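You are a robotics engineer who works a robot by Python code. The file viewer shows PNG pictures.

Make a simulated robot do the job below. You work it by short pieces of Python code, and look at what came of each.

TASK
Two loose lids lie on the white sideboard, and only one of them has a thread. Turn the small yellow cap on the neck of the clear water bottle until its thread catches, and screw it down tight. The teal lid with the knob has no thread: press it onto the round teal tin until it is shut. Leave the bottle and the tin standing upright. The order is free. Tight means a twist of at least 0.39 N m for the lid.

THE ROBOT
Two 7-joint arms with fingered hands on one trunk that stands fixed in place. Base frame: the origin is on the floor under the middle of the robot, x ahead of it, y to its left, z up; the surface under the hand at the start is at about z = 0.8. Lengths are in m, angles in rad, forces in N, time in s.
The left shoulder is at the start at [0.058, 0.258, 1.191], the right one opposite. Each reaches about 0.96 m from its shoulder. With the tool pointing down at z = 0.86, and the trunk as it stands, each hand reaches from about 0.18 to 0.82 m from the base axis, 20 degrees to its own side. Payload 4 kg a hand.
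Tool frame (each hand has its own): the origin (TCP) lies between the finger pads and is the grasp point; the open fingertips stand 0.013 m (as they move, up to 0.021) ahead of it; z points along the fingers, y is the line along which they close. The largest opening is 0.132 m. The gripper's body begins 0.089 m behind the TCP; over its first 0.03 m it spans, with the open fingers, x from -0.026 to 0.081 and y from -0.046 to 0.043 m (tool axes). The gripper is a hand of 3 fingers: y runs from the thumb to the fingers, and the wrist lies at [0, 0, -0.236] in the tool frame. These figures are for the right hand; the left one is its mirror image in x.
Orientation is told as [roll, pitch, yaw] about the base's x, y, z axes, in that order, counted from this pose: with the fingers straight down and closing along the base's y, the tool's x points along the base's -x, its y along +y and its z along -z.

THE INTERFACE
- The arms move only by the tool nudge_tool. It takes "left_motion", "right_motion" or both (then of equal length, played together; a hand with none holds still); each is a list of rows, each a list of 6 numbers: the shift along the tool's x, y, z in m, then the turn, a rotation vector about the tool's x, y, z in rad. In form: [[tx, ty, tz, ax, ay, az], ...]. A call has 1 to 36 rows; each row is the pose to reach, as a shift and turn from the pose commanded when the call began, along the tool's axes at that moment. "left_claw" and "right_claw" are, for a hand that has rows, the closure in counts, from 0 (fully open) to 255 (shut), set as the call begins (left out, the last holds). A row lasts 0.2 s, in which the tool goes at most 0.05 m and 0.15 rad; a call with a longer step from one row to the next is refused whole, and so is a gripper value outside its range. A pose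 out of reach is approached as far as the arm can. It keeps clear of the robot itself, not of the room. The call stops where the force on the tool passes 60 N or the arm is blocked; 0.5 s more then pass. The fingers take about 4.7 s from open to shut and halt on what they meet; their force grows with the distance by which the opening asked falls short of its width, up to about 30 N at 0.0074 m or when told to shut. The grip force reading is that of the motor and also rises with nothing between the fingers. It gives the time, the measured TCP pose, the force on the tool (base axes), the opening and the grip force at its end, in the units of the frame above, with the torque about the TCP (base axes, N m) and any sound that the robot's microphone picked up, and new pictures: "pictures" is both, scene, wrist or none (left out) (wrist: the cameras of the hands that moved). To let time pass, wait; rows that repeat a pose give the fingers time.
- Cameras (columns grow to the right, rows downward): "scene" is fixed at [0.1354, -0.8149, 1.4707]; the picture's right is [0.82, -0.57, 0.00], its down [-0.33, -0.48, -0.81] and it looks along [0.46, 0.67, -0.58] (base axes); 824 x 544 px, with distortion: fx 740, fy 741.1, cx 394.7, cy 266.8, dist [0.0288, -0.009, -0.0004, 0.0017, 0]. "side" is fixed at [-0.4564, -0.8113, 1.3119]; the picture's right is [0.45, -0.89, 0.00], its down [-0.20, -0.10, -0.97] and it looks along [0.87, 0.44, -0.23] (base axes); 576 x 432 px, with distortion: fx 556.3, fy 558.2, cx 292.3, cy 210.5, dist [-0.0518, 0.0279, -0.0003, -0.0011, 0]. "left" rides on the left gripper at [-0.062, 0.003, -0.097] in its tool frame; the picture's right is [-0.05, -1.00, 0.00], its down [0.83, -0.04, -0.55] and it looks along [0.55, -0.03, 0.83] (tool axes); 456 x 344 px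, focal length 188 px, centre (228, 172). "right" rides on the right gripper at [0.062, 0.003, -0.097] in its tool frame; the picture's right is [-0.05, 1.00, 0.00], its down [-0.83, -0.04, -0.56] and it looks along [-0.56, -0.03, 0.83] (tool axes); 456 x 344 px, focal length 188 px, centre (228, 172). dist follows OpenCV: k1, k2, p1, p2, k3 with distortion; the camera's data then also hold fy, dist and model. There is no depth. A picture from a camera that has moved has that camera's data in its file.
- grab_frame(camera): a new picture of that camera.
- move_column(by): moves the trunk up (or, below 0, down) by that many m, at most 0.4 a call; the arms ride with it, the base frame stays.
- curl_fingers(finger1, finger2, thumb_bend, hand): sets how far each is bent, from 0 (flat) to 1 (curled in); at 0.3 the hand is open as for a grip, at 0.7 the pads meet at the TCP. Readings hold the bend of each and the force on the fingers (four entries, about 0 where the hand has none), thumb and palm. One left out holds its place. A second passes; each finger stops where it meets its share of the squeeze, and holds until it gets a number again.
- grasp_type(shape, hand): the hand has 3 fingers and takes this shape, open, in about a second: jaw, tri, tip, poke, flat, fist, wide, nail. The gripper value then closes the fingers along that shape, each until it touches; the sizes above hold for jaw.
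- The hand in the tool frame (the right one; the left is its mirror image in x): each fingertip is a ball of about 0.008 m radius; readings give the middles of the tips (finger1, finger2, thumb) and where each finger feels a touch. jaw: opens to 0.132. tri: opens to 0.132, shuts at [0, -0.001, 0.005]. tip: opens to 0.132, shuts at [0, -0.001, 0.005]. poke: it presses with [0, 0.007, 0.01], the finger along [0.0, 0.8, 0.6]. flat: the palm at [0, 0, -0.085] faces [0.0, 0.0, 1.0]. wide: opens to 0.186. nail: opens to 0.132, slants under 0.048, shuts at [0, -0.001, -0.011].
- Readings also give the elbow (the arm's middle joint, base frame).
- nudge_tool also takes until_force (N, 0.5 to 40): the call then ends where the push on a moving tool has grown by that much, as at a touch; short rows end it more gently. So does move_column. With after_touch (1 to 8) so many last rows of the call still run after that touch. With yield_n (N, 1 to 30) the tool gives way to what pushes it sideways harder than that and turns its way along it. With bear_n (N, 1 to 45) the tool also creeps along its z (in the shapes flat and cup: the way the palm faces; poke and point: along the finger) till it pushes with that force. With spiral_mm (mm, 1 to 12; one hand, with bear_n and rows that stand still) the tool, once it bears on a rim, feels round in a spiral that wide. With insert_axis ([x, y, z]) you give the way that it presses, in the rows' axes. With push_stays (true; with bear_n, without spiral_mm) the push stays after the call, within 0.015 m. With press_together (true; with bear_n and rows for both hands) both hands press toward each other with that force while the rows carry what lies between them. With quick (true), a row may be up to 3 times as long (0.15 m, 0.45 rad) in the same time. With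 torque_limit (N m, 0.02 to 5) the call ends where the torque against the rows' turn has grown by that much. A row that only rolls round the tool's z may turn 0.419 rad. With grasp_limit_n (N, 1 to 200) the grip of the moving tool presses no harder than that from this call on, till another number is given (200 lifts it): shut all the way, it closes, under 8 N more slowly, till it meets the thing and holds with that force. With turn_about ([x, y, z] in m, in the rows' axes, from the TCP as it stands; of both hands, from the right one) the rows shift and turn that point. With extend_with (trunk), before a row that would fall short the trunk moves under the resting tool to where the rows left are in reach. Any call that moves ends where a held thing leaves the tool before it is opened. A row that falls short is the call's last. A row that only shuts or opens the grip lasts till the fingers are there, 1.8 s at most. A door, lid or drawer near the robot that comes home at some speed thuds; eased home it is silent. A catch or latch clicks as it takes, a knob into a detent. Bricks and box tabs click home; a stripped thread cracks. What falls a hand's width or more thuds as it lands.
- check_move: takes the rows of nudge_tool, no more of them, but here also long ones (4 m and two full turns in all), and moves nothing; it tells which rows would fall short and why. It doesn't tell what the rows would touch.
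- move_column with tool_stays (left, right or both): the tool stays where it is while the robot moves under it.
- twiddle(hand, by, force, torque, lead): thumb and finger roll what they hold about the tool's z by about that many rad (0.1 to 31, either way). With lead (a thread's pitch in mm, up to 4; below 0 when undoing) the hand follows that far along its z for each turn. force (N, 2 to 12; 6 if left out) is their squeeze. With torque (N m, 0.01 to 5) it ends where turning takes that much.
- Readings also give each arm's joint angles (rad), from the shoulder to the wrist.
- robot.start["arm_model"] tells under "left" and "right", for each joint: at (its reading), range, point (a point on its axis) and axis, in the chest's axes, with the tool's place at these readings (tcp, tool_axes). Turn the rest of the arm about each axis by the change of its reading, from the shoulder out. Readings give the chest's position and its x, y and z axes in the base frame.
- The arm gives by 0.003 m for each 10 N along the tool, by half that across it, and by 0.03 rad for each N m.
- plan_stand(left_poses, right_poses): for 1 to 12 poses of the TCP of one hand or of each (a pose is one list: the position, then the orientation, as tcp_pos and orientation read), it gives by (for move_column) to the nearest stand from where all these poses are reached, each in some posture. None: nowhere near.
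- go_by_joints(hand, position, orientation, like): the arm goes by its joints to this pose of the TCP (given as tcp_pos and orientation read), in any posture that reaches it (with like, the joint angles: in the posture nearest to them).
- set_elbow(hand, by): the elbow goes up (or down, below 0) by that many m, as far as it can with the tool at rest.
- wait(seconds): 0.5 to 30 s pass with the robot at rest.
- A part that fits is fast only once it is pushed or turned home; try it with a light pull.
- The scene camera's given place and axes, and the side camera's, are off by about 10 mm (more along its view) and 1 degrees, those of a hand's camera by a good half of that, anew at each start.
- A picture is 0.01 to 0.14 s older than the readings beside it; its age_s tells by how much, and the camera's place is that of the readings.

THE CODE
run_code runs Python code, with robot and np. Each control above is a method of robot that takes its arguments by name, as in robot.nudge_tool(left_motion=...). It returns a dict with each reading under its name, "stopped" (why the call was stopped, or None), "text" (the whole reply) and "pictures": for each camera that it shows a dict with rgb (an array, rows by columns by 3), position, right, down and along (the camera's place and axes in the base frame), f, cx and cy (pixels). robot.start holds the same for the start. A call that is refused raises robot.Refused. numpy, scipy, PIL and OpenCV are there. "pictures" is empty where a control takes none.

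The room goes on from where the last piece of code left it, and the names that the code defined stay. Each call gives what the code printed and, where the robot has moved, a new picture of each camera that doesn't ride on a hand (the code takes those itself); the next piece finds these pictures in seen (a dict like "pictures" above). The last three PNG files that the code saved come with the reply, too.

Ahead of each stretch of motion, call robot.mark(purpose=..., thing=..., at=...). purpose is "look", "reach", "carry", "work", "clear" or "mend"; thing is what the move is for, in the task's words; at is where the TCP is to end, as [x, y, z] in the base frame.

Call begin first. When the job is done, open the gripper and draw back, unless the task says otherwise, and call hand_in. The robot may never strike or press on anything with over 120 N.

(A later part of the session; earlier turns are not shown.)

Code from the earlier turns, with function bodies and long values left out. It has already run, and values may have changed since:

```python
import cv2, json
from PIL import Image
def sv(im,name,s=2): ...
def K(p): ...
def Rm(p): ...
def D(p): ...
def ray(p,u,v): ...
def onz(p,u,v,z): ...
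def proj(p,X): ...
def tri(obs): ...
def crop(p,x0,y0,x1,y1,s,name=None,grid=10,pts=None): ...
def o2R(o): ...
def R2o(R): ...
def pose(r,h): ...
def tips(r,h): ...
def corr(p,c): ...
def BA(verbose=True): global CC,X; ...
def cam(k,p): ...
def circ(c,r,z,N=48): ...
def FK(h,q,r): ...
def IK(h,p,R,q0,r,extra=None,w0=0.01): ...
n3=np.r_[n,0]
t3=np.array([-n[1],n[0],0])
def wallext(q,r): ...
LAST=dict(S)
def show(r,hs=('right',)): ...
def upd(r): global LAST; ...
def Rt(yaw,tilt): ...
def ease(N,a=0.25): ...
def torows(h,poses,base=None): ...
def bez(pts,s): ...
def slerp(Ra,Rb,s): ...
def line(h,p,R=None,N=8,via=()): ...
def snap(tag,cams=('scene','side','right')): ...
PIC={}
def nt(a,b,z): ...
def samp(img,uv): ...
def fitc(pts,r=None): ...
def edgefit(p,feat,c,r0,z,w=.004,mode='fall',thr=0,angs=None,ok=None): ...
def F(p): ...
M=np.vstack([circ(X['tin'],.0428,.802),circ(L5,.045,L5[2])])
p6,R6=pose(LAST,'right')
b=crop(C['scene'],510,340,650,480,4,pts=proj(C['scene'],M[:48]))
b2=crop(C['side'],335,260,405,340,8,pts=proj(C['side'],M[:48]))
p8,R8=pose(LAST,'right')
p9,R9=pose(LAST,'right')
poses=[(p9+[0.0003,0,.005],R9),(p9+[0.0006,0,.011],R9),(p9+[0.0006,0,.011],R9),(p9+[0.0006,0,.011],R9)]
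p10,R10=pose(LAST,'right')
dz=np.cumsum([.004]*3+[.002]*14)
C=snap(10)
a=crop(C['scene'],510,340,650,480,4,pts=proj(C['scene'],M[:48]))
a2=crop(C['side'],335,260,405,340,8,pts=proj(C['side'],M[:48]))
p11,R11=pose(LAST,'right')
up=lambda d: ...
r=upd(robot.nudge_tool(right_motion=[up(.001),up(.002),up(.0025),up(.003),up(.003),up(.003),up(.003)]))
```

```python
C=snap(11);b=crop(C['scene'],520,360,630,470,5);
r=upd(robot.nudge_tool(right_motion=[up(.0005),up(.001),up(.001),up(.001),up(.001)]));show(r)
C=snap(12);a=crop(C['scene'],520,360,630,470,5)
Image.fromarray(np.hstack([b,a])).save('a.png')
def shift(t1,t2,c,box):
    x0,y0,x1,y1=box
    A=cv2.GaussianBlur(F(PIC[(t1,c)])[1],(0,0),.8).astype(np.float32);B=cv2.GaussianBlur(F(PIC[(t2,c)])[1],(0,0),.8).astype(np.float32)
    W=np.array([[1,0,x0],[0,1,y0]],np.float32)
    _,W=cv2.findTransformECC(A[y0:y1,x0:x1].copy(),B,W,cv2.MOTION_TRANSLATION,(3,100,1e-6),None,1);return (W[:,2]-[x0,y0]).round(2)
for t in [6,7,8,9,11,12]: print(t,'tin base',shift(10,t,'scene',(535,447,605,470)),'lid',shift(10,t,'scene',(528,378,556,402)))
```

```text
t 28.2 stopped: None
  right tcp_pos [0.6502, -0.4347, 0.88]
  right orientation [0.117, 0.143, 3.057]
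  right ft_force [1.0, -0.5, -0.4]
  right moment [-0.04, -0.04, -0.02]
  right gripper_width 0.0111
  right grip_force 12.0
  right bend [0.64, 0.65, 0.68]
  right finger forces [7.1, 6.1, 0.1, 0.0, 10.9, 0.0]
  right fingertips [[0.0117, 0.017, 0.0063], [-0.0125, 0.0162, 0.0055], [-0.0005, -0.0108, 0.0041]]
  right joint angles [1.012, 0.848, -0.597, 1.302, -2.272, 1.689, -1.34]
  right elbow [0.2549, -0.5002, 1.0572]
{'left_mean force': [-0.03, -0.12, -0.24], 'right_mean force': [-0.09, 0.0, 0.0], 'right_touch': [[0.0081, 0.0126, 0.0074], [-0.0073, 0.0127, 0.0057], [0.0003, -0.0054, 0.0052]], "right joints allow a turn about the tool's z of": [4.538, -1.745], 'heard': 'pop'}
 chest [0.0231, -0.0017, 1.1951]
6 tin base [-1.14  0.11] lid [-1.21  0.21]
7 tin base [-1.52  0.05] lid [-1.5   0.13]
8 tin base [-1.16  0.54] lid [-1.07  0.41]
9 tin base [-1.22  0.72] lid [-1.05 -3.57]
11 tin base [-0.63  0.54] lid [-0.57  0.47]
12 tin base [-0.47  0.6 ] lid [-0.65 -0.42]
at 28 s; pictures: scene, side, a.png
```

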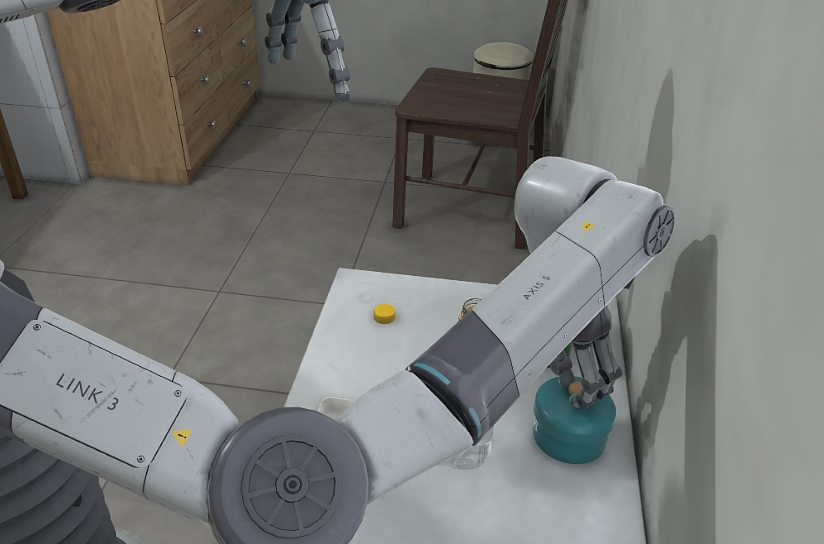

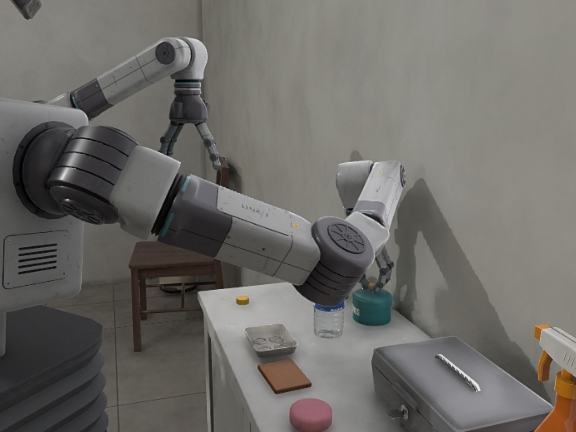

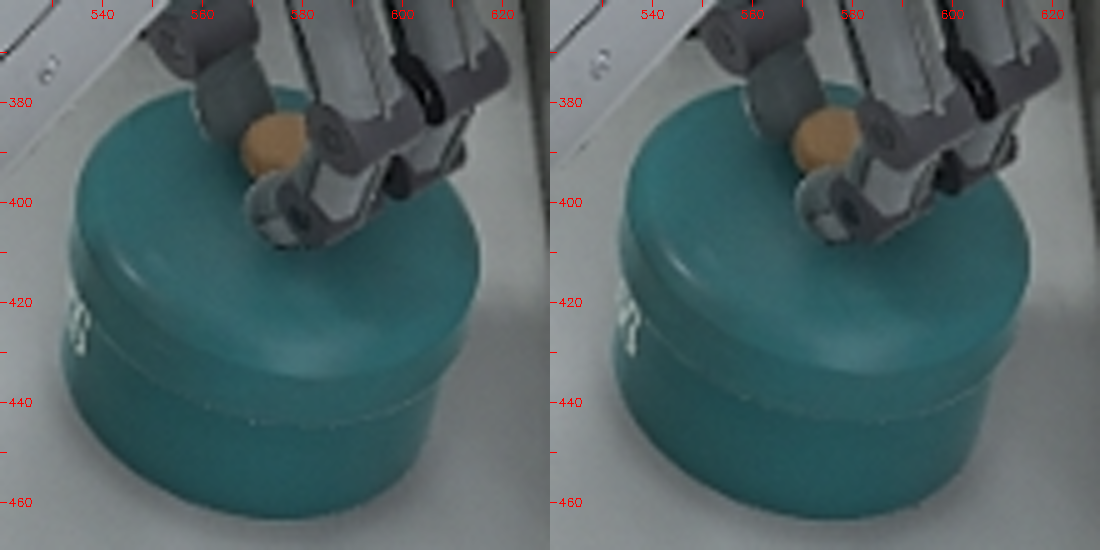

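```python
p12,R12=pose(LAST,'right')
robot.mark(purpose='work',thing='teal lid with the knob',at=[.650,-.435,.878])
dz=np.cumsum([.002]*8+[.0015]*8)
r=upd(robot.nudge_tool(right_motion=torows('right',[(p12-[0,0,d],R12) for d in dz]),until_force=35));show(r)
C=snap(13);a=crop(C['scene'],520,360,630,470,5)
Image.fromarray(np.hstack([b,a])).save('a.png');crop(C['right'],100,20,360,250,4,'c.png');
for t in [11,13]: print(t,'tin base',shift(10,t,'scene',(535,447,605,470)),'lid',shift(10,t,'scene',(528,378,556,402)))
```

```text
max step 0.002 0.0
t 31.6 stopped: stopped in row 15 (right hand): the force on the tool changed by as much as was asked; the commanded pose now lies on the row's line, as far along as the tool got
  right tcp_pos [0.6518, -0.4361, 0.8773]
  right orientation [0.116, 0.148, 3.057]
  right ft_force [1.4, 0.2, 5.6]
  right moment [0.01, 0.0, 0.01]
  right gripper_width 0.0126
  right grip_force 11.6
  right bend [0.64, 0.65, 0.68]
  right finger forces [8.5, 7.5, 0.0, 0.0, 16.9, 0.0]
  right fingertips [[0.0124, 0.0179, 0.0047], [-0.0127, 0.0169, 0.0052], [0.0, -0.0091, 0.0032]]
  right joint angles [1.016, 0.846, -0.606, 1.293, -2.269, 1.676, -1.34]
  right elbow [0.2561, -0.5029, 1.0559]
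{'right_touch': [[0.0072, 0.014, 0.0056], [-0.007, 0.0132, 0.0048], [-0.0013, -0.007, 0.0064]], "right joints allow a turn about the tool's z of": [4.538, -1.745], 'heard': 'snap', 'stopped in row 15 (right hand)': "the force on the tool changed by as much as was asked; the commanded pose now lies on the row's line, as far along as the tool got"}
 chest [0.023, -0.0013, 1.1948]
11 tin base [-0.63  0.54] lid [-0.57  0.47]
13 tin base [1.14 0.07] lid [ 1.14 -0.22]
at 32 s; pictures: scene, side, a.png, c.png
```

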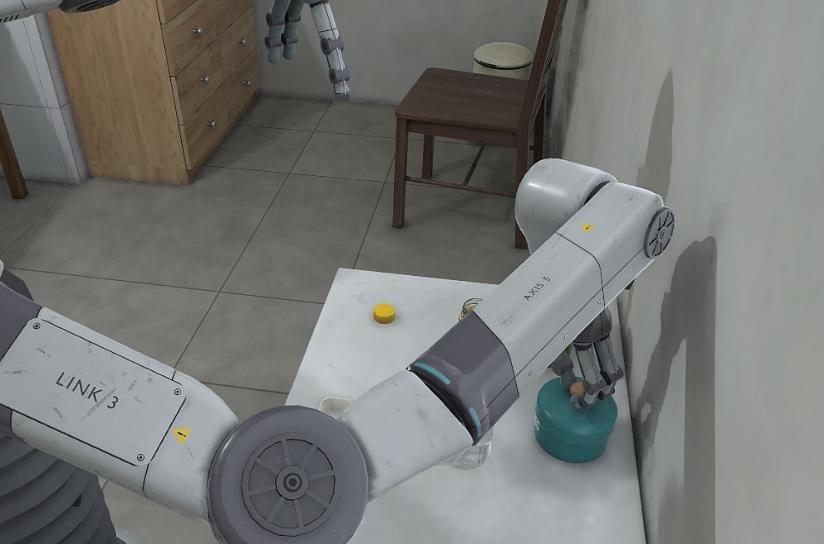

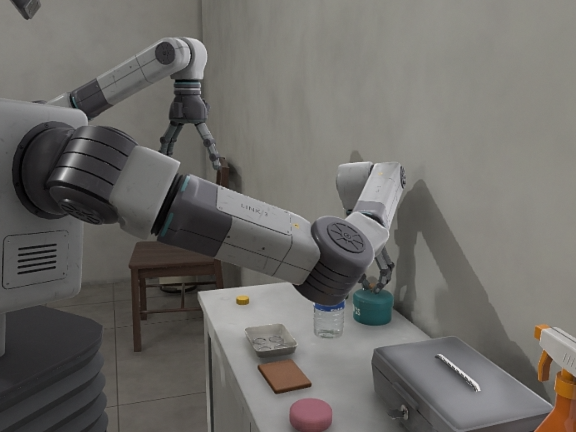

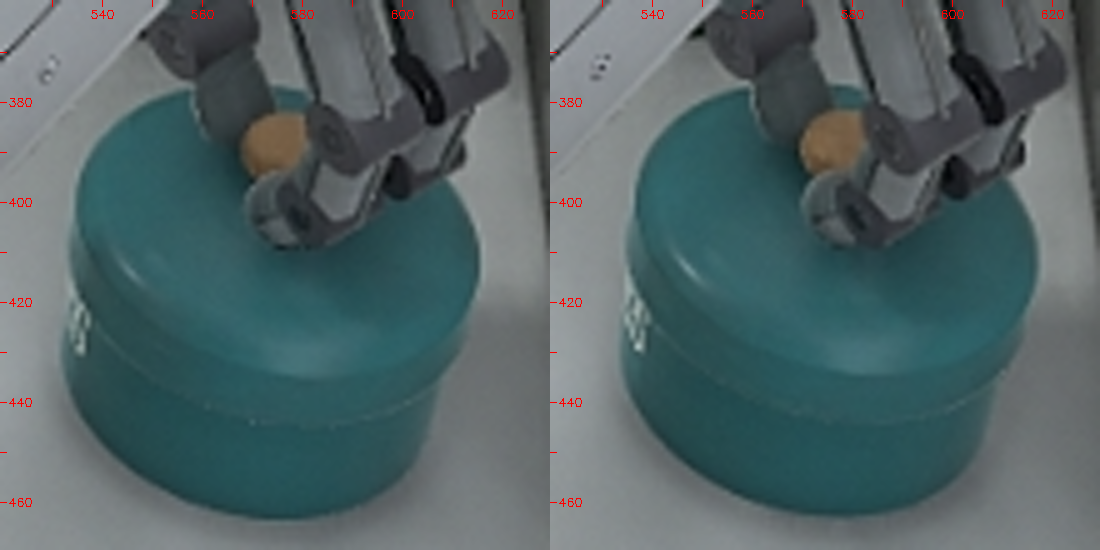

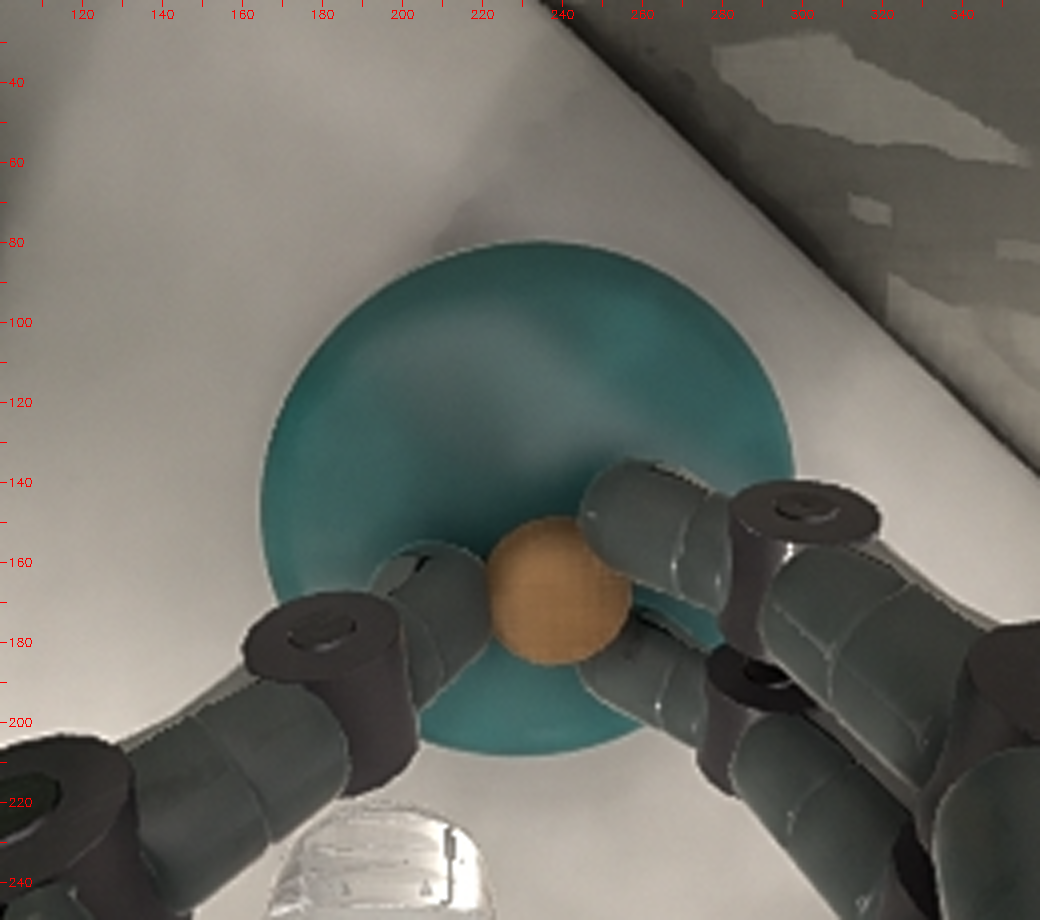

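```python
p13,R13=pose(LAST,'right')
robot.mark(purpose='clear',thing='teal lid with the knob',at=[.64,-.425,.96])
r=upd(robot.nudge_tool(right_motion=[up(.001),up(.002),up(.0025),up(.003),up(.0035),up(.005)],right_claw=168));show(r)
C=snap(14);a=crop(C['scene'],520,360,630,470,5)
Image.fromarray(np.hstack([b,a])).save('a.png');crop(C['right'],100,20,360,250,4,'c.png');
for t in [13,14]: print(t,'tin base',shift(10,t,'scene',(535,447,605,470)),'lid',shift(10,t,'scene',(528,385,546,405)))
def caps(h,q,r):
    p,R,pts,ax=FK(h,q,r);w=pts[5];e=pts[4]+ax[4]*((w-pts[4])@ax[4]);o=(e-w)/np.linalg.norm(e-w);sx=1 if h=='right' else -1
    segs={'upper':(pts[1],pts[3],.05),'elbow':(pts[3],pts[4],.06),'fore':(pts[4],e,.045),'wrist':(w,e,.043),'hand':(w,p-R[:,2]*.11,.046),'cam':(p+R@[sx*.066,0,-.103],p+R@[sx*.066,0,-.103],.022)}
    return {k:(a+np.linspace(0,1,14)[:,None]*(b-a),rr) for k,(a,b,rr) in segs.items()}
B=X['mouth'].copy()
OBS={'bottle':(np.c_[np.tile(B[:2],(12,1)),np.linspace(.8,.94,12)],.033),'neck':(np.c_[np.tile(B[:2],(8,1)),np.linspace(.94,1.003,8)],.018),
     'tray':(np.array([[.427+a,-.307+b,.81] for a,b in [(0,0),(.045,0),(-.045,0),(0,.05),(0,-.05)]]),.022)}
def mind(A,Bs):
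    return min((round(float(np.linalg.norm(a[:,None]-b[None],axis=2).min()-ra-rb),3),ka,kb) for ka,(a,ra) in A.items() for kb,(b,rb) in Bs.items())
def tabd(A):
    out=[]
    for k,(a,ra) in A.items():
        d=np.c_[np.maximum(0,.424-a@n3),np.maximum(0,a@t3-.433),np.maximum(0,a[:,2]-.8)];out.append((round(float(np.linalg.norm(d,axis=1).min()-ra),3),k))
    return min(out)
def RLft(head,pitch):
    z=np.array([np.cos(head)*np.cos(pitch),np.sin(head)*np.cos(pitch),-np.sin(pitch)]);y=np.array([-np.sin(head),np.cos(head),0]);return np.c_[np.cross(y,z),y,z]
pl0,Rl0=pose(LAST,'left')
for head in [-40,-55,-70,-85]:
  for pitch in [0,15]:
    Rg=RLft(np.radians(head),np.radians(pitch));g=np.r_[B[:2],.895];q=np.array(LAST['left_joint angles'])
    pre=g-Rg[:,2]*.14
    for s in np.linspace(0,1,12)[1:]: q,e=IK('left',bez([pl0,pre],s),slerp(Rl0,Rg,s),q,LAST)
    q1=q.copy();A1=caps('left',q,LAST)
    for s in np.linspace(0,1,5)[1:]: q,e=IK('left',bez([pre,g],s),Rg,q,LAST)
    A=caps('left',q,LAST);print(head,pitch,q1.round(2),q.round(2),round(e,3),A['upper'][0][-1].round(2),A['fore'][0][-1].round(2),tabd(A),mind(A,OBS))
```

```text
t 33.3 stopped: None
  right tcp_pos [0.6494, -0.4354, 0.8796]
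  right orientation [0.117, 0.135, 3.059]
  right ft_force [0.2, -1.2, -0.3]
  right moment [-0.01, -0.02, -0.01]
  right gripper_width 0.0458
  right grip_force 0.1
  right bend [0.56, 0.56, 0.56]
  right finger forces [0.0, 0.0, 0.1, 0.0, 0.1, 0.1]
  right fingertips [[0.0118, 0.0318, 0.0057], [-0.0124, 0.0309, 0.007], [0.0001, -0.0319, 0.0042]]
  right joint angles [1.021, 0.848, -0.609, 1.295, -2.265, 1.691, -1.34]
  right elbow [0.2556, -0.4979, 1.0579]
{"right joints allow a turn about the tool's z of": [4.538, -1.745]}
 chest [0.0229, -0.0017, 1.1951]
13 tin base [1.14 0.07] lid [ 1.17 -0.27]
14 tin base [-0.69  0.49] lid [-0.64  0.54]
-40 0 [ 0.09 -0.17 -1.04  1.48 -1.57 -0.34  3.  ] [ 0.44 -0.4  -1.02  1.05 -1.38 -0.35  3.  ] 0.309 [0.16 0.1  0.91] [ 0.34 -0.22  0.86] (0.021, 'fore') (0.036, 'fore', 'tray')
-40 15 [ 0.94 -0.02 -1.72  1.71 -0.49 -1.11  3.  ] [ 0.87 -0.31 -1.52  1.09 -0.58 -0.73  3.  ] 0.0 [0.27 0.13 0.96] [ 0.34 -0.24  0.89] (0.05, 'fore') (0.027, 'hand', 'bottle')
-55 0 [ 0.3   0.03 -1.07  1.53 -1.28 -0.1   3.  ] [ 0.41 -0.4  -0.94  1.1  -0.5  -0.02  2.06] 0.139 [0.16 0.1  0.9 ] [ 0.36 -0.21  0.87] (0.03, 'fore') (0.024, 'hand', 'tray')
-55 15 [ 1.09  0.18 -1.73  1.79 -0.39 -0.74  3.  ] [ 1.02 -0.19 -1.61  1.16 -0.44 -0.46  3.  ] 0.0 [0.31 0.16 0.98] [ 0.39 -0.19  0.89] (0.05, 'fore') (0.027, 'hand', 'bottle')
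-70 0 [ 0.59  0.18 -1.24  1.56 -0.34  0.05  2.38] [ 0.7  -0.26 -1.2   1.   -0.27  0.15  2.27] 0.0 [0.24 0.14 0.92] [ 0.41 -0.18  0.85] (0.009, 'fore') (0.022, 'fore', 'tray')
-70 15 [ 0.98  0.27 -1.51  1.78  0.08 -0.37  2.37] [ 1.   -0.15 -1.51  1.2   0.13 -0.21  2.32] 0.0 [0.31 0.18 0.97] [ 0.41 -0.18  0.91] (0.069, 'fore') (0.027, 'hand', 'bottle')
-85 0 [ 1.13  0.26 -1.71  1.46  0.56  0.35  2.  ] [ 1.16 -0.19 -1.77  0.97  0.64  0.41  2.04] 0.0 [0.33 0.17 1.01] [ 0.46 -0.16  0.87] (0.021, 'fore') (0.031, 'hand', 'bottle')
-85 15 [ 1.22  0.3  -1.5   1.71  1.4  -0.26  1.25] [ 1.16 -0.14 -1.44  1.2   1.6  -0.3   0.93] 0.0 [0.34 0.18 1.02] [ 0.46 -0.17  0.99] (0.077, 'hand') (0.027, 'hand', 'bottle')
at 33 s; pictures: scene, side, a.png, c.png
```

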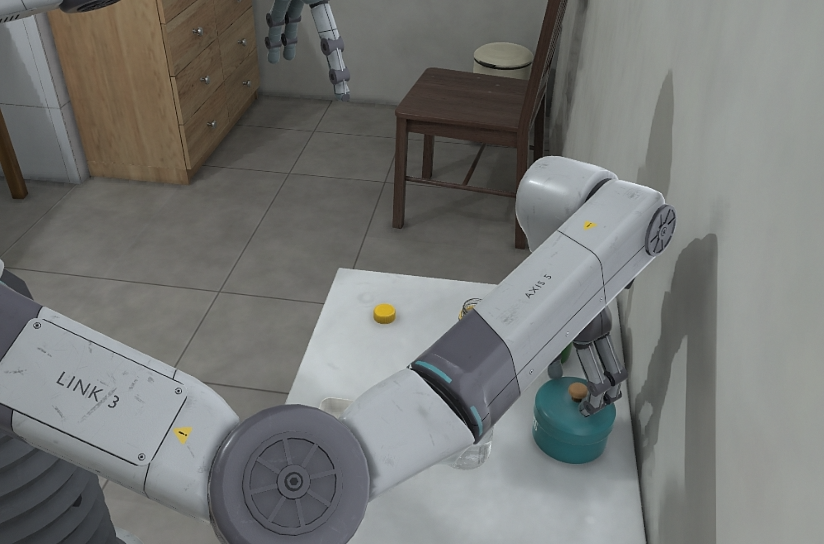

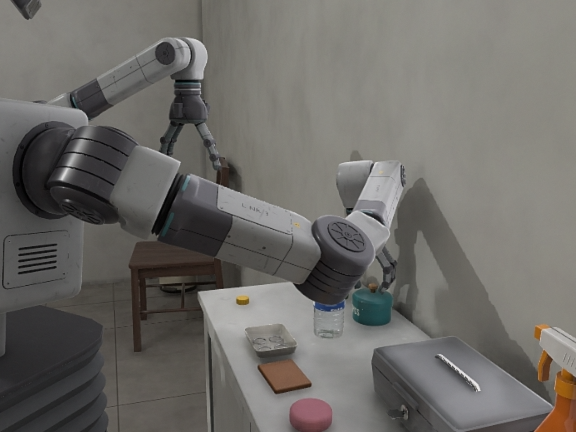

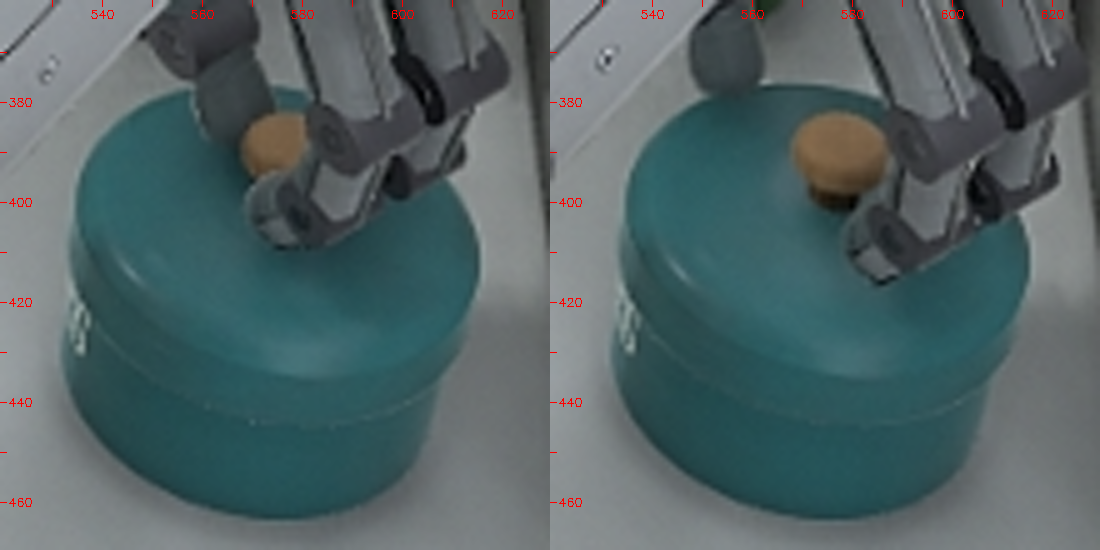

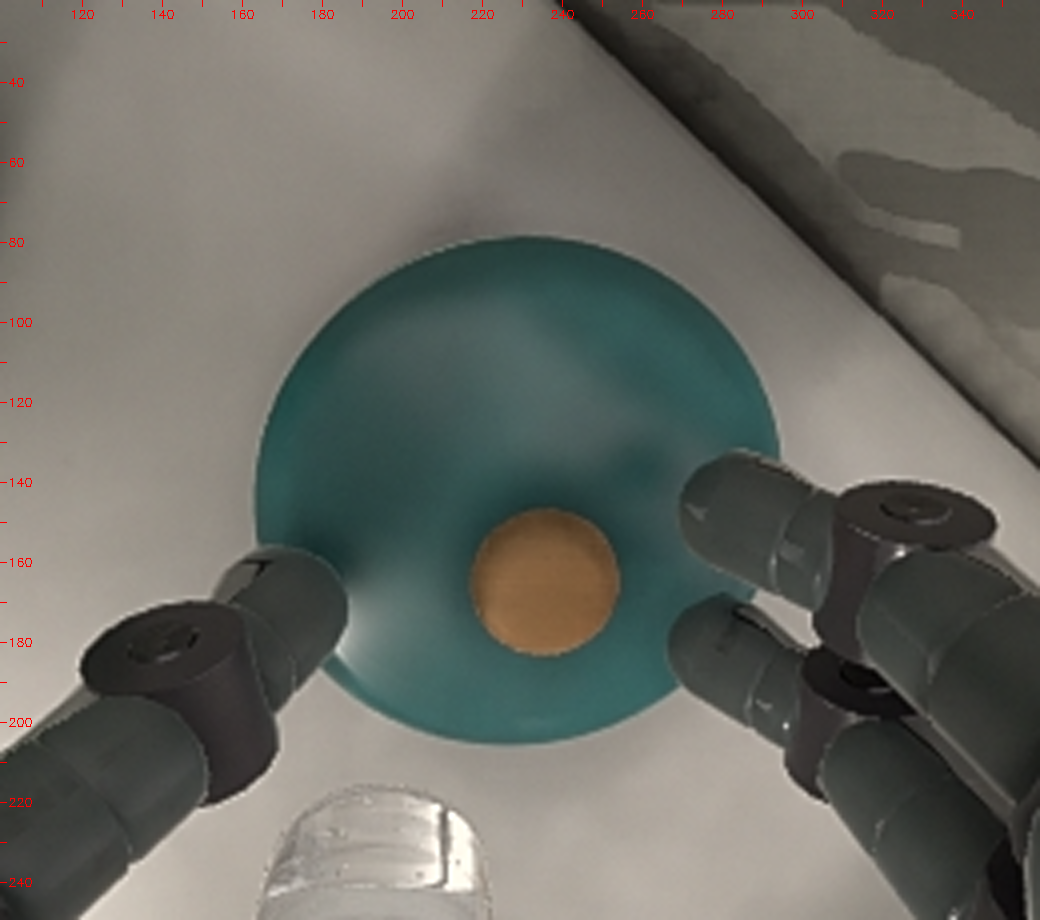

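```python
_caps=caps
def caps(h,q,r,op=None):
    A=_caps(h,q,r);p,R,_,_=FK(h,q,r);op=op or (.075 if h=='left' else .04)
    for k,sy in [('fing',1),('thumb',-1)]:
        a=p+R@[0,sy*.04,-.07];b=p+R@[0,sy*op,0];A[k]=(a+np.linspace(0,1,6)[:,None]*(b-a),.018 if sy>0 else .012)
    return A
OBS['mug']=(np.c_[np.tile(X['mug'][:2],(3,1)),[.82,.85,.88]],.045)
HD=np.radians(-60);RgL=RLft(HD,np.radians(20));gL=np.r_[B[:2],.885]
stage=np.array([.40,-.09,1.0])
YC=4.3;RC=Rt(YC,0)
pr0,Rr0=pose(LAST,'right');pl0,Rl0=pose(LAST,'left')
preC=np.r_[X['cap'][:2],.87]
N=26
sr=ease(N,.2);sl=np.r_[ease(18,.2),np.ones(N-18)]
def ss(s,a,b): u=np.clip((s-a)/(b-a),0,1);return u*u*(3-2*u)
PR=[(bez([pr0,pr0+[-.012,.012,.17],[.635,-.33,1.08],[.60,-.138,1.06],preC],s),slerp(Rr0,RC,ss(s,.15,1))) for s in sr]
PL=[(bez([pl0,[.47,-.03,1.08],stage],s),slerp(Rl0,RgL,s)) for s in sl]
def sim(PR,PL,step=2):
    qr=np.array(LAST['right_joint angles']);ql=np.array(LAST['left_joint angles'])
    for i,(a,b) in enumerate(zip(PR,PL)):
        qr,er=IK('right',*a,qr,LAST);ql,el=IK('left',*b,ql,LAST)
        if i%step==step-1:
            Ar=caps('right',qr,LAST);Al=caps('left',ql,LAST)
            print(i,a[0].round(2),round(er,2),round(el,2),'wall',round(wallext(qr,LAST),3),'R',mind(Ar,OBS),'RL',mind(Ar,Al),'L',mind(Al,OBS),tabd(Al),Ar['upper'][0][-1].round(2))
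    print(qr.round(2),ql.round(2))
sim(PR+[(preC-[0,0,.03],RC),(preC-[0,0,.057],RC)],PL+PL[-2:])
rowsR=torows('right',PR);rowsL=torows('left',PL)
print(robot.check_move(right_motion=rowsR,left_motion=rowsL)['text'])
```

```text
1 [ 0.65 -0.43  0.89] 0.0 0.0 wall 0.82 R (0.039, 'hand', 'neck') RL (0.257, 'hand', 'thumb') L (0.287, 'thumb', 'neck') (0.314, 'fing') [ 0.26 -0.5   1.06]
3 [ 0.65 -0.43  0.93] 0.0 0.0 wall 0.815 R (0.042, 'hand', 'neck') RL (0.258, 'hand', 'thumb') L (0.281, 'thumb', 'neck') (0.299, 'fing') [ 0.27 -0.5   1.07]
5 [ 0.64 -0.41  0.97] 0.0 0.0 wall 0.803 R (0.057, 'hand', 'neck') RL (0.262, 'hand', 'thumb') L (0.277, 'thumb', 'neck') (0.281, 'fing') [ 0.28 -0.5   1.08]
7 [ 0.64 -0.39  1.01] 0.0 0.0 wall 0.786 R (0.074, 'fing', 'neck') RL (0.261, 'hand', 'thumb') L (0.276, 'thumb', 'neck') (0.263, 'fing') [ 0.29 -0.49  1.09]
9 [ 0.63 -0.36  1.03] 0.0 0.0 wall 0.766 R (0.071, 'fing', 'neck') RL (0.258, 'hand', 'thumb') L (0.27, 'thumb', 'tray') (0.245, 'fing') [ 0.3  -0.48  1.1 ]
11 [ 0.63 -0.32  1.04] 0.0 0.0 wall 0.743 R (0.079, 'fing', 'neck') RL (0.253, 'thumb', 'thumb') L (0.252, 'thumb', 'tray') (0.227, 'fing') [ 0.31 -0.47  1.11]
13 [ 0.62 -0.28  1.04] 0.0 0.0 wall 0.718 R (0.098, 'fing', 'neck') RL (0.221, 'thumb', 'fing') L (0.233, 'thumb', 'tray') (0.21, 'fing') [ 0.32 -0.46  1.12]
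15 [ 0.62 -0.24  1.03] 0.0 0.0 wall 0.691 R (0.1, 'elbow', 'neck') RL (0.172, 'thumb', 'fing') L (0.219, 'thumb', 'tray') (0.195, 'fing') [ 0.33 -0.44  1.11]
17 [ 0.61 -0.2   1.01] 0.0 0.0 wall 0.665 R (0.082, 'elbow', 'neck') RL (0.134, 'thumb', 'fing') L (0.214, 'thumb', 'tray') (0.191, 'fing') [ 0.34 -0.43  1.1 ]
19 [ 0.6  -0.16  0.97] 0.0 0.0 wall 0.642 R (0.063, 'elbow', 'neck') RL (0.108, 'thumb', 'fing') L (0.214, 'thumb', 'tray') (0.191, 'fing') [ 0.35 -0.41  1.09]
21 [ 0.6  -0.14  0.92] 0.0 0.0 wall 0.628 R (0.046, 'elbow', 'neck') RL (0.093, 'thumb', 'fing') L (0.214, 'thumb', 'tray') (0.191, 'fing') [ 0.34 -0.4   1.07]
23 [ 0.6  -0.14  0.88] 0.0 0.0 wall 0.624 R (0.037, 'elbow', 'neck') RL (0.094, 'hand', 'fing') L (0.214, 'thumb', 'tray') (0.191, 'fing') [ 0.34 -0.4   1.05]
25 [ 0.6  -0.14  0.87] 0.0 0.0 wall 0.623 R (0.035, 'elbow', 'neck') RL (0.094, 'hand', 'fing') L (0.214, 'thumb', 'tray') (0.191, 'fing') [ 0.33 -0.4   1.05]
27 [ 0.6  -0.14  0.81] 0.0 0.0 wall 0.624 R (0.031, 'elbow', 'neck') RL (0.094, 'hand', 'fing') L (0.214, 'thumb', 'tray') (0.191, 'fing') [ 0.33 -0.4   1.03]
[ 1.12  0.49 -1.    1.33 -2.14  1.67 -2.07] [-0.22 -0.29 -0.74  2.51  0.17 -1.34  0.96]
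max step 0.0271 0.10673454852412013
max step 0.0162 0.1084588972376615
left hand would fall short: row 15, 16, 17, 18, 19, 20, 21, 22, 23, 24, 25, 26 (row 15: the arm would meet the robot's body; short by 0.011 m and 0.07 rad; another posture of the arm reaches the last pose; with extend_with the robot looks for a place from which the rows are in reach)
left fingertips at the last pose, as now bent (base frame): [[0.466, -0.06, 1.01], [0.462, -0.052, 0.988], [0.335, -0.13, 0.999]]
right fingertips at the last pose, as now bent (base frame): [[0.632, -0.141, 0.863], [0.622, -0.163, 0.863], [0.569, -0.126, 0.865]]
at 33 s; pictures: scene, side
```

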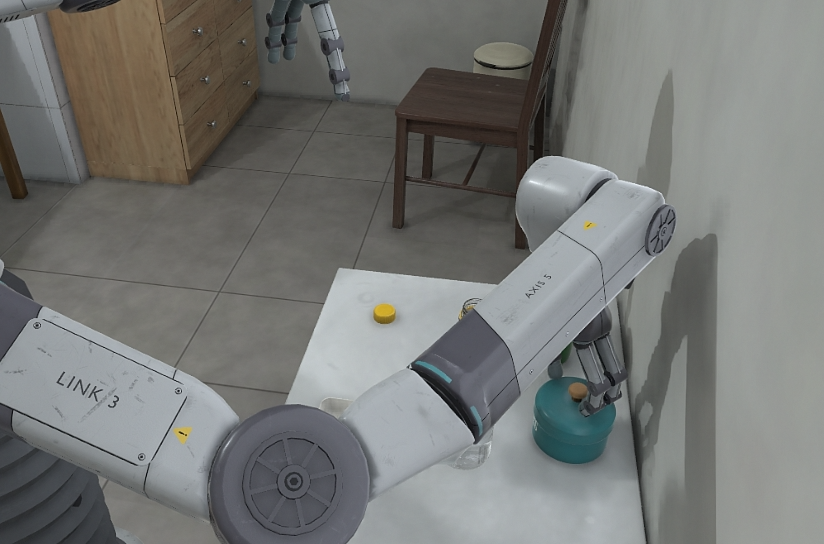

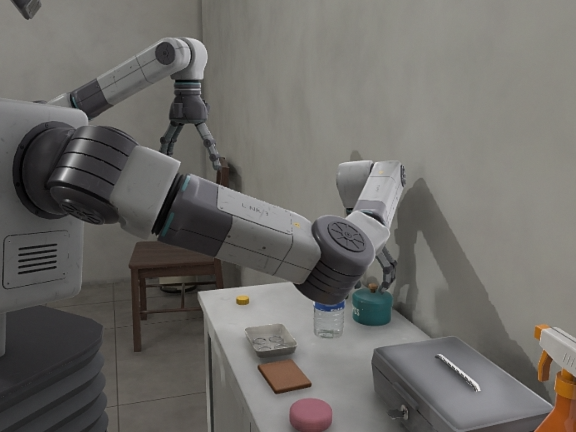

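```python
r=upd(robot.nudge_tool(right_motion=line('right',pr0+[-.012,.014,.075],None,5)));show(r)
robot.mark(purpose='reach',thing='small yellow cap',at=[.597,-.138,.814])
r=upd(robot.set_elbow(hand='right',by=.19));show(r)
print(wallext(np.array(r['right_joint angles']),r))
pr0,Rr0=pose(LAST,'right');pl0,Rl0=pose(LAST,'left')
preL=gL-RgL[:,2]*.10
N=28
sr=ease(N,.3);sl=np.r_[ease(22,.2),np.ones(N-22)]
PR=[(bez([pr0,[.635,-.40,1.03],[.61,-.138,1.04],preC],s),slerp(Rr0,RC,ss(s,.05,1))) for s in sr]
PL=[(bez([pl0,[.47,-.10,1.03],preL-RgL[:,2]*.07,preL],s),slerp(Rl0,RgL,s)) for s in sl]
sim(PR+[(preC-[0,0,.03],RC),(preC-[0,0,.057],RC)],PL+PL[-2:])
rowsR=torows('right',PR);rowsL=torows('left',PL)
print(robot.check_move(right_motion=rowsR+torows('right',[(preC-[0,0,.057],RC)]),left_motion=rowsL+torows('left',[(gL,RgL)]))['text'])
```

```text
max step 0.0203 0.0
t 34.7 stopped: None
  right tcp_pos [0.6375, -0.4228, 0.9546]
  right orientation [0.117, 0.137, 3.059]
  right ft_force [-0.7, -0.5, -0.5]
  right moment [0.0, 0.0, 0.02]
  right gripper_width 0.0455
  right grip_force 0.1
  right bend [0.56, 0.56, 0.56]
  right finger forces [0.0, 0.0, 0.1, 0.0, 0.0, 0.0]
  right fingertips [[0.0118, 0.0318, 0.0057], [-0.0124, 0.0309, 0.007], [0.0001, -0.0319, 0.0042]]
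  right joint angles [1.114, 0.876, -0.602, 1.384, -2.22, 1.838, -1.299]
  right elbow [0.2661, -0.5065, 1.0827]
{"right joints allow a turn about the tool's z of": [4.363, -1.745]}
 chest [0.023, -0.0017, 1.1951]
t 37.4 stopped: None
  right tcp_pos [0.6367, -0.4235, 0.9546]
  right orientation [0.117, 0.137, 3.059]
  right ft_force [0.0, 0.4, -0.7]
  right moment [0.0, -0.01, 0.0]
  right gripper_width 0.0455
  right grip_force 0.0
  right bend [0.56, 0.56, 0.56]
  right finger forces [0.0, 0.0, 0.1, 0.1, 0.1, 0.0]
  right fingertips [[0.0118, 0.0318, 0.0057], [-0.0124, 0.0309, 0.007], [0.0001, -0.0319, 0.0042]]
  right joint angles [2.154, 0.955, -2.22, 1.342, -1.426, 1.278, -1.164]
  right elbow [0.2602, -0.5197, 1.2661]
 chest [0.0218, -0.0026, 1.1996]
0.8043229757278738
1 [ 0.64 -0.42  0.96] 0.0 0.0 wall 0.808 R (0.046, 'hand', 'neck') RL (0.244, 'hand', 'thumb') L (0.28, 'thumb', 'neck') (0.31, 'fing') [ 0.26 -0.52  1.27]
3 [ 0.64 -0.42  0.97] 0.0 0.0 wall 0.805 R (0.049, 'hand', 'neck') RL (0.231, 'hand', 'thumb') L (0.253, 'thumb', 'neck') (0.283, 'fing') [ 0.26 -0.52  1.27]
5 [ 0.64 -0.41  0.98] 0.0 0.0 wall 0.798 R (0.055, 'hand', 'neck') RL (0.21, 'hand', 'thumb') L (0.217, 'thumb', 'neck') (0.245, 'fing') [ 0.27 -0.52  1.28]
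7 [ 0.63 -0.39  0.99] 0.0 0.0 wall 0.784 R (0.064, 'hand', 'neck') RL (0.186, 'hand', 'thumb') L (0.185, 'thumb', 'neck') (0.21, 'fing') [ 0.27 -0.51  1.28]
9 [ 0.63 -0.35  1.  ] 0.0 0.0 wall 0.763 R (0.063, 'fing', 'neck') RL (0.165, 'hand', 'cam') L (0.159, 'thumb', 'neck') (0.179, 'fing') [ 0.28 -0.5   1.29]
11 [ 0.63 -0.31  1.01] 0.0 0.0 wall 0.739 R (0.071, 'fing', 'neck') RL (0.129, 'hand', 'cam') L (0.133, 'thumb', 'bottle') (0.153, 'fing') [ 0.29 -0.49  1.29]
13 [ 0.62 -0.27  1.  ] 0.0 0.0 wall 0.713 R (0.095, 'fing', 'mug') RL (0.088, 'thumb', 'fing') L (0.112, 'thumb', 'bottle') (0.133, 'fing') [ 0.3  -0.48  1.29]
15 [ 0.62 -0.23  0.99] 0.0 0.0 wall 0.687 R (0.094, 'fing', 'mug') RL (0.054, 'thumb', 'fing') L (0.097, 'thumb', 'bottle') (0.117, 'fing') [ 0.32 -0.46  1.29]
17 [ 0.61 -0.19  0.98] 0.0 0.0 wall 0.663 R (0.101, 'fing', 'mug') RL (0.065, 'thumb', 'fing') L (0.085, 'thumb', 'bottle') (0.106, 'fing') [ 0.33 -0.44  1.28]
19 [ 0.61 -0.16  0.95] 0.0 0.0 wall 0.643 R (0.11, 'fing', 'mug') RL (0.083, 'thumb', 'fing') L (0.075, 'fing', 'bottle') (0.102, 'fing') [ 0.35 -0.42  1.27]
21 [ 0.6  -0.15  0.92] 0.0 0.0 wall 0.63 R (0.118, 'fing', 'mug') RL (0.094, 'thumb', 'fing') L (0.069, 'fing', 'bottle') (0.101, 'fing') [ 0.36 -0.41  1.26]
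23 [ 0.6  -0.14  0.89] 0.0 0.0 wall 0.624 R (0.122, 'fing', 'mug') RL (0.086, 'hand', 'fing') L (0.069, 'fing', 'bottle') (0.101, 'fing') [ 0.36 -0.41  1.24]
25 [ 0.6  -0.14  0.88] 0.0 0.0 wall 0.622 R (0.124, 'fing', 'mug') RL (0.079, 'hand', 'fing') L (0.069, 'fing', 'bottle') (0.101, 'fing') [ 0.36 -0.4   1.24]
27 [ 0.6  -0.14  0.87] 0.0 0.0 wall 0.622 R (0.124, 'fing', 'mug') RL (0.077, 'hand', 'fing') L (0.069, 'fing', 'bottle') (0.101, 'fing') [ 0.36 -0.4   1.23]
29 [ 0.6  -0.14  0.81] 0.0 0.0 wall 0.622 R (0.091, 'fore', 'neck') RL (0.069, 'hand', 'fing') L (0.069, 'fing', 'bottle') (0.101, 'fing') [ 0.37 -0.39  1.2 ]
[ 1.8   0.48 -2.1   1.3  -1.35  1.12 -1.99] [ 1.15  0.11 -1.72  1.65 -0.16 -0.6   2.87]
max step 0.0212 0.1013250028605973
max step 0.0262 0.08890943841120483
max step 0.3206 1.2602139458758272
max step 0.4414 1.568039186524882
every row is in reach
left fingertips at the last pose, as now bent (base frame): [[0.605, -0.356, 0.897], [0.601, -0.349, 0.874], [0.473, -0.426, 0.886]]
right fingertips at the last pose, as now bent (base frame): [[0.632, -0.139, 0.806], [0.622, -0.161, 0.807], [0.57, -0.124, 0.808]]
at 37 s; pictures: scene, side
```

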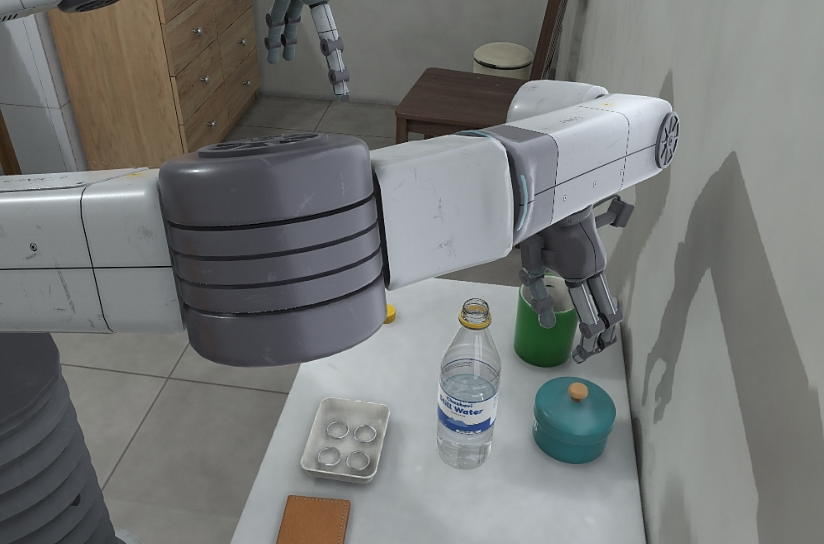

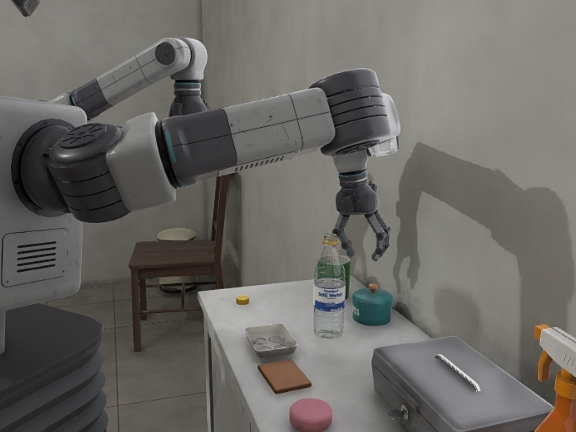

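```python
YC=4.55;RC=Rt(YC,0)
PR=[(bez([pr0,[.64,-.40,1.03],[.62,-.138,1.04],preC],s),slerp(Rr0,RC,ss(s,.05,1))) for s in sr]
rowsR=torows('right',PR)
t=robot.check_move(right_motion=rowsR,left_motion=rowsL)['text'];print(t)
assert 'every row' in t
r=upd(robot.nudge_tool(right_motion=rowsR,left_motion=rowsL,left_claw=45));show(r,('right','left'))
C=snap(15,('scene','side','right','left'))
MC=np.vstack([circ(X['cap'],.015,.8122,24),circ(X['cap'],.015,.8,24)]);MB=np.vstack([circ(B,.0325,z) for z in (.865,.912)])
crop(C['right'],0,0,456,344,3,'a.png',pts=proj(C['right'],np.vstack([MC,tips(r,'right'),circ(B,.0125,B[2])])))
crop(C['left'],0,0,456,344,3,'b.png',pts=proj(C['left'],np.vstack([MB,tips(r,'left')])));
```

```text
max step 0.0212 0.12122409786698932
every row is in reach
left fingertips at the last pose, as now bent (base frame): [[0.557, -0.274, 0.931], [0.553, -0.267, 0.908], [0.426, -0.345, 0.92]]
right fingertips at the last pose, as now bent (base frame): [[0.631, -0.131, 0.863], [0.627, -0.154, 0.863], [0.567, -0.132, 0.865]]
t 43.9 stopped: None
  right tcp_pos [0.5991, -0.1379, 0.8697]
  right orientation [0.001, -0.002, -1.741]
  right ft_force [0.3, 0.1, -0.6]
  right moment [0.0, 0.0, -0.01]
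  right gripper_width 0.0455
  right grip_force 0.0
  right bend [0.56, 0.56, 0.56]
  right finger forces [0.1, 0.0, 0.1, 0.0, 0.0, 0.1]
  right fingertips [[0.0118, 0.0318, 0.0057], [-0.0124, 0.0309, 0.007], [0.0001, -0.0319, 0.0042]]
  right joint angles [1.871, 0.532, -2.026, 1.37, -1.358, 1.236, -2.201]
  right elbow [0.3641, -0.4043, 1.2254]
  left tcp_pos [0.4887, -0.304, 0.9217]
  left orientation [-0.003, -1.223, -1.043]
  left ft_force [0.0, -0.4, -0.7]
  left moment [-0.01, 0.01, -0.02]
  left gripper_width 0.1072
  left grip_force 0.1
  left bend [0.37, 0.37, 0.38]
  left finger forces [0.0, 0.0, 0.1, 0.0, 0.0, 0.0]
  left fingertips [[-0.0121, 0.0613, 0.0049], [0.011, 0.062, 0.0049], [0.0006, -0.0629, 0.0043]]
  left joint angles [0.958, 0.098, -1.534, 1.695, -0.077, -0.644, 2.545]
  left elbow [0.3081, 0.2624, 0.9599]
{"left joints allow a turn about the tool's z of": [3.316, -1.222], "right joints allow a turn about the tool's z of": [5.236, -0.698]}
 chest [0.0236, -0.0021, 1.1965]
at 44 s; pictures: scene, side, a.png, b.png
```

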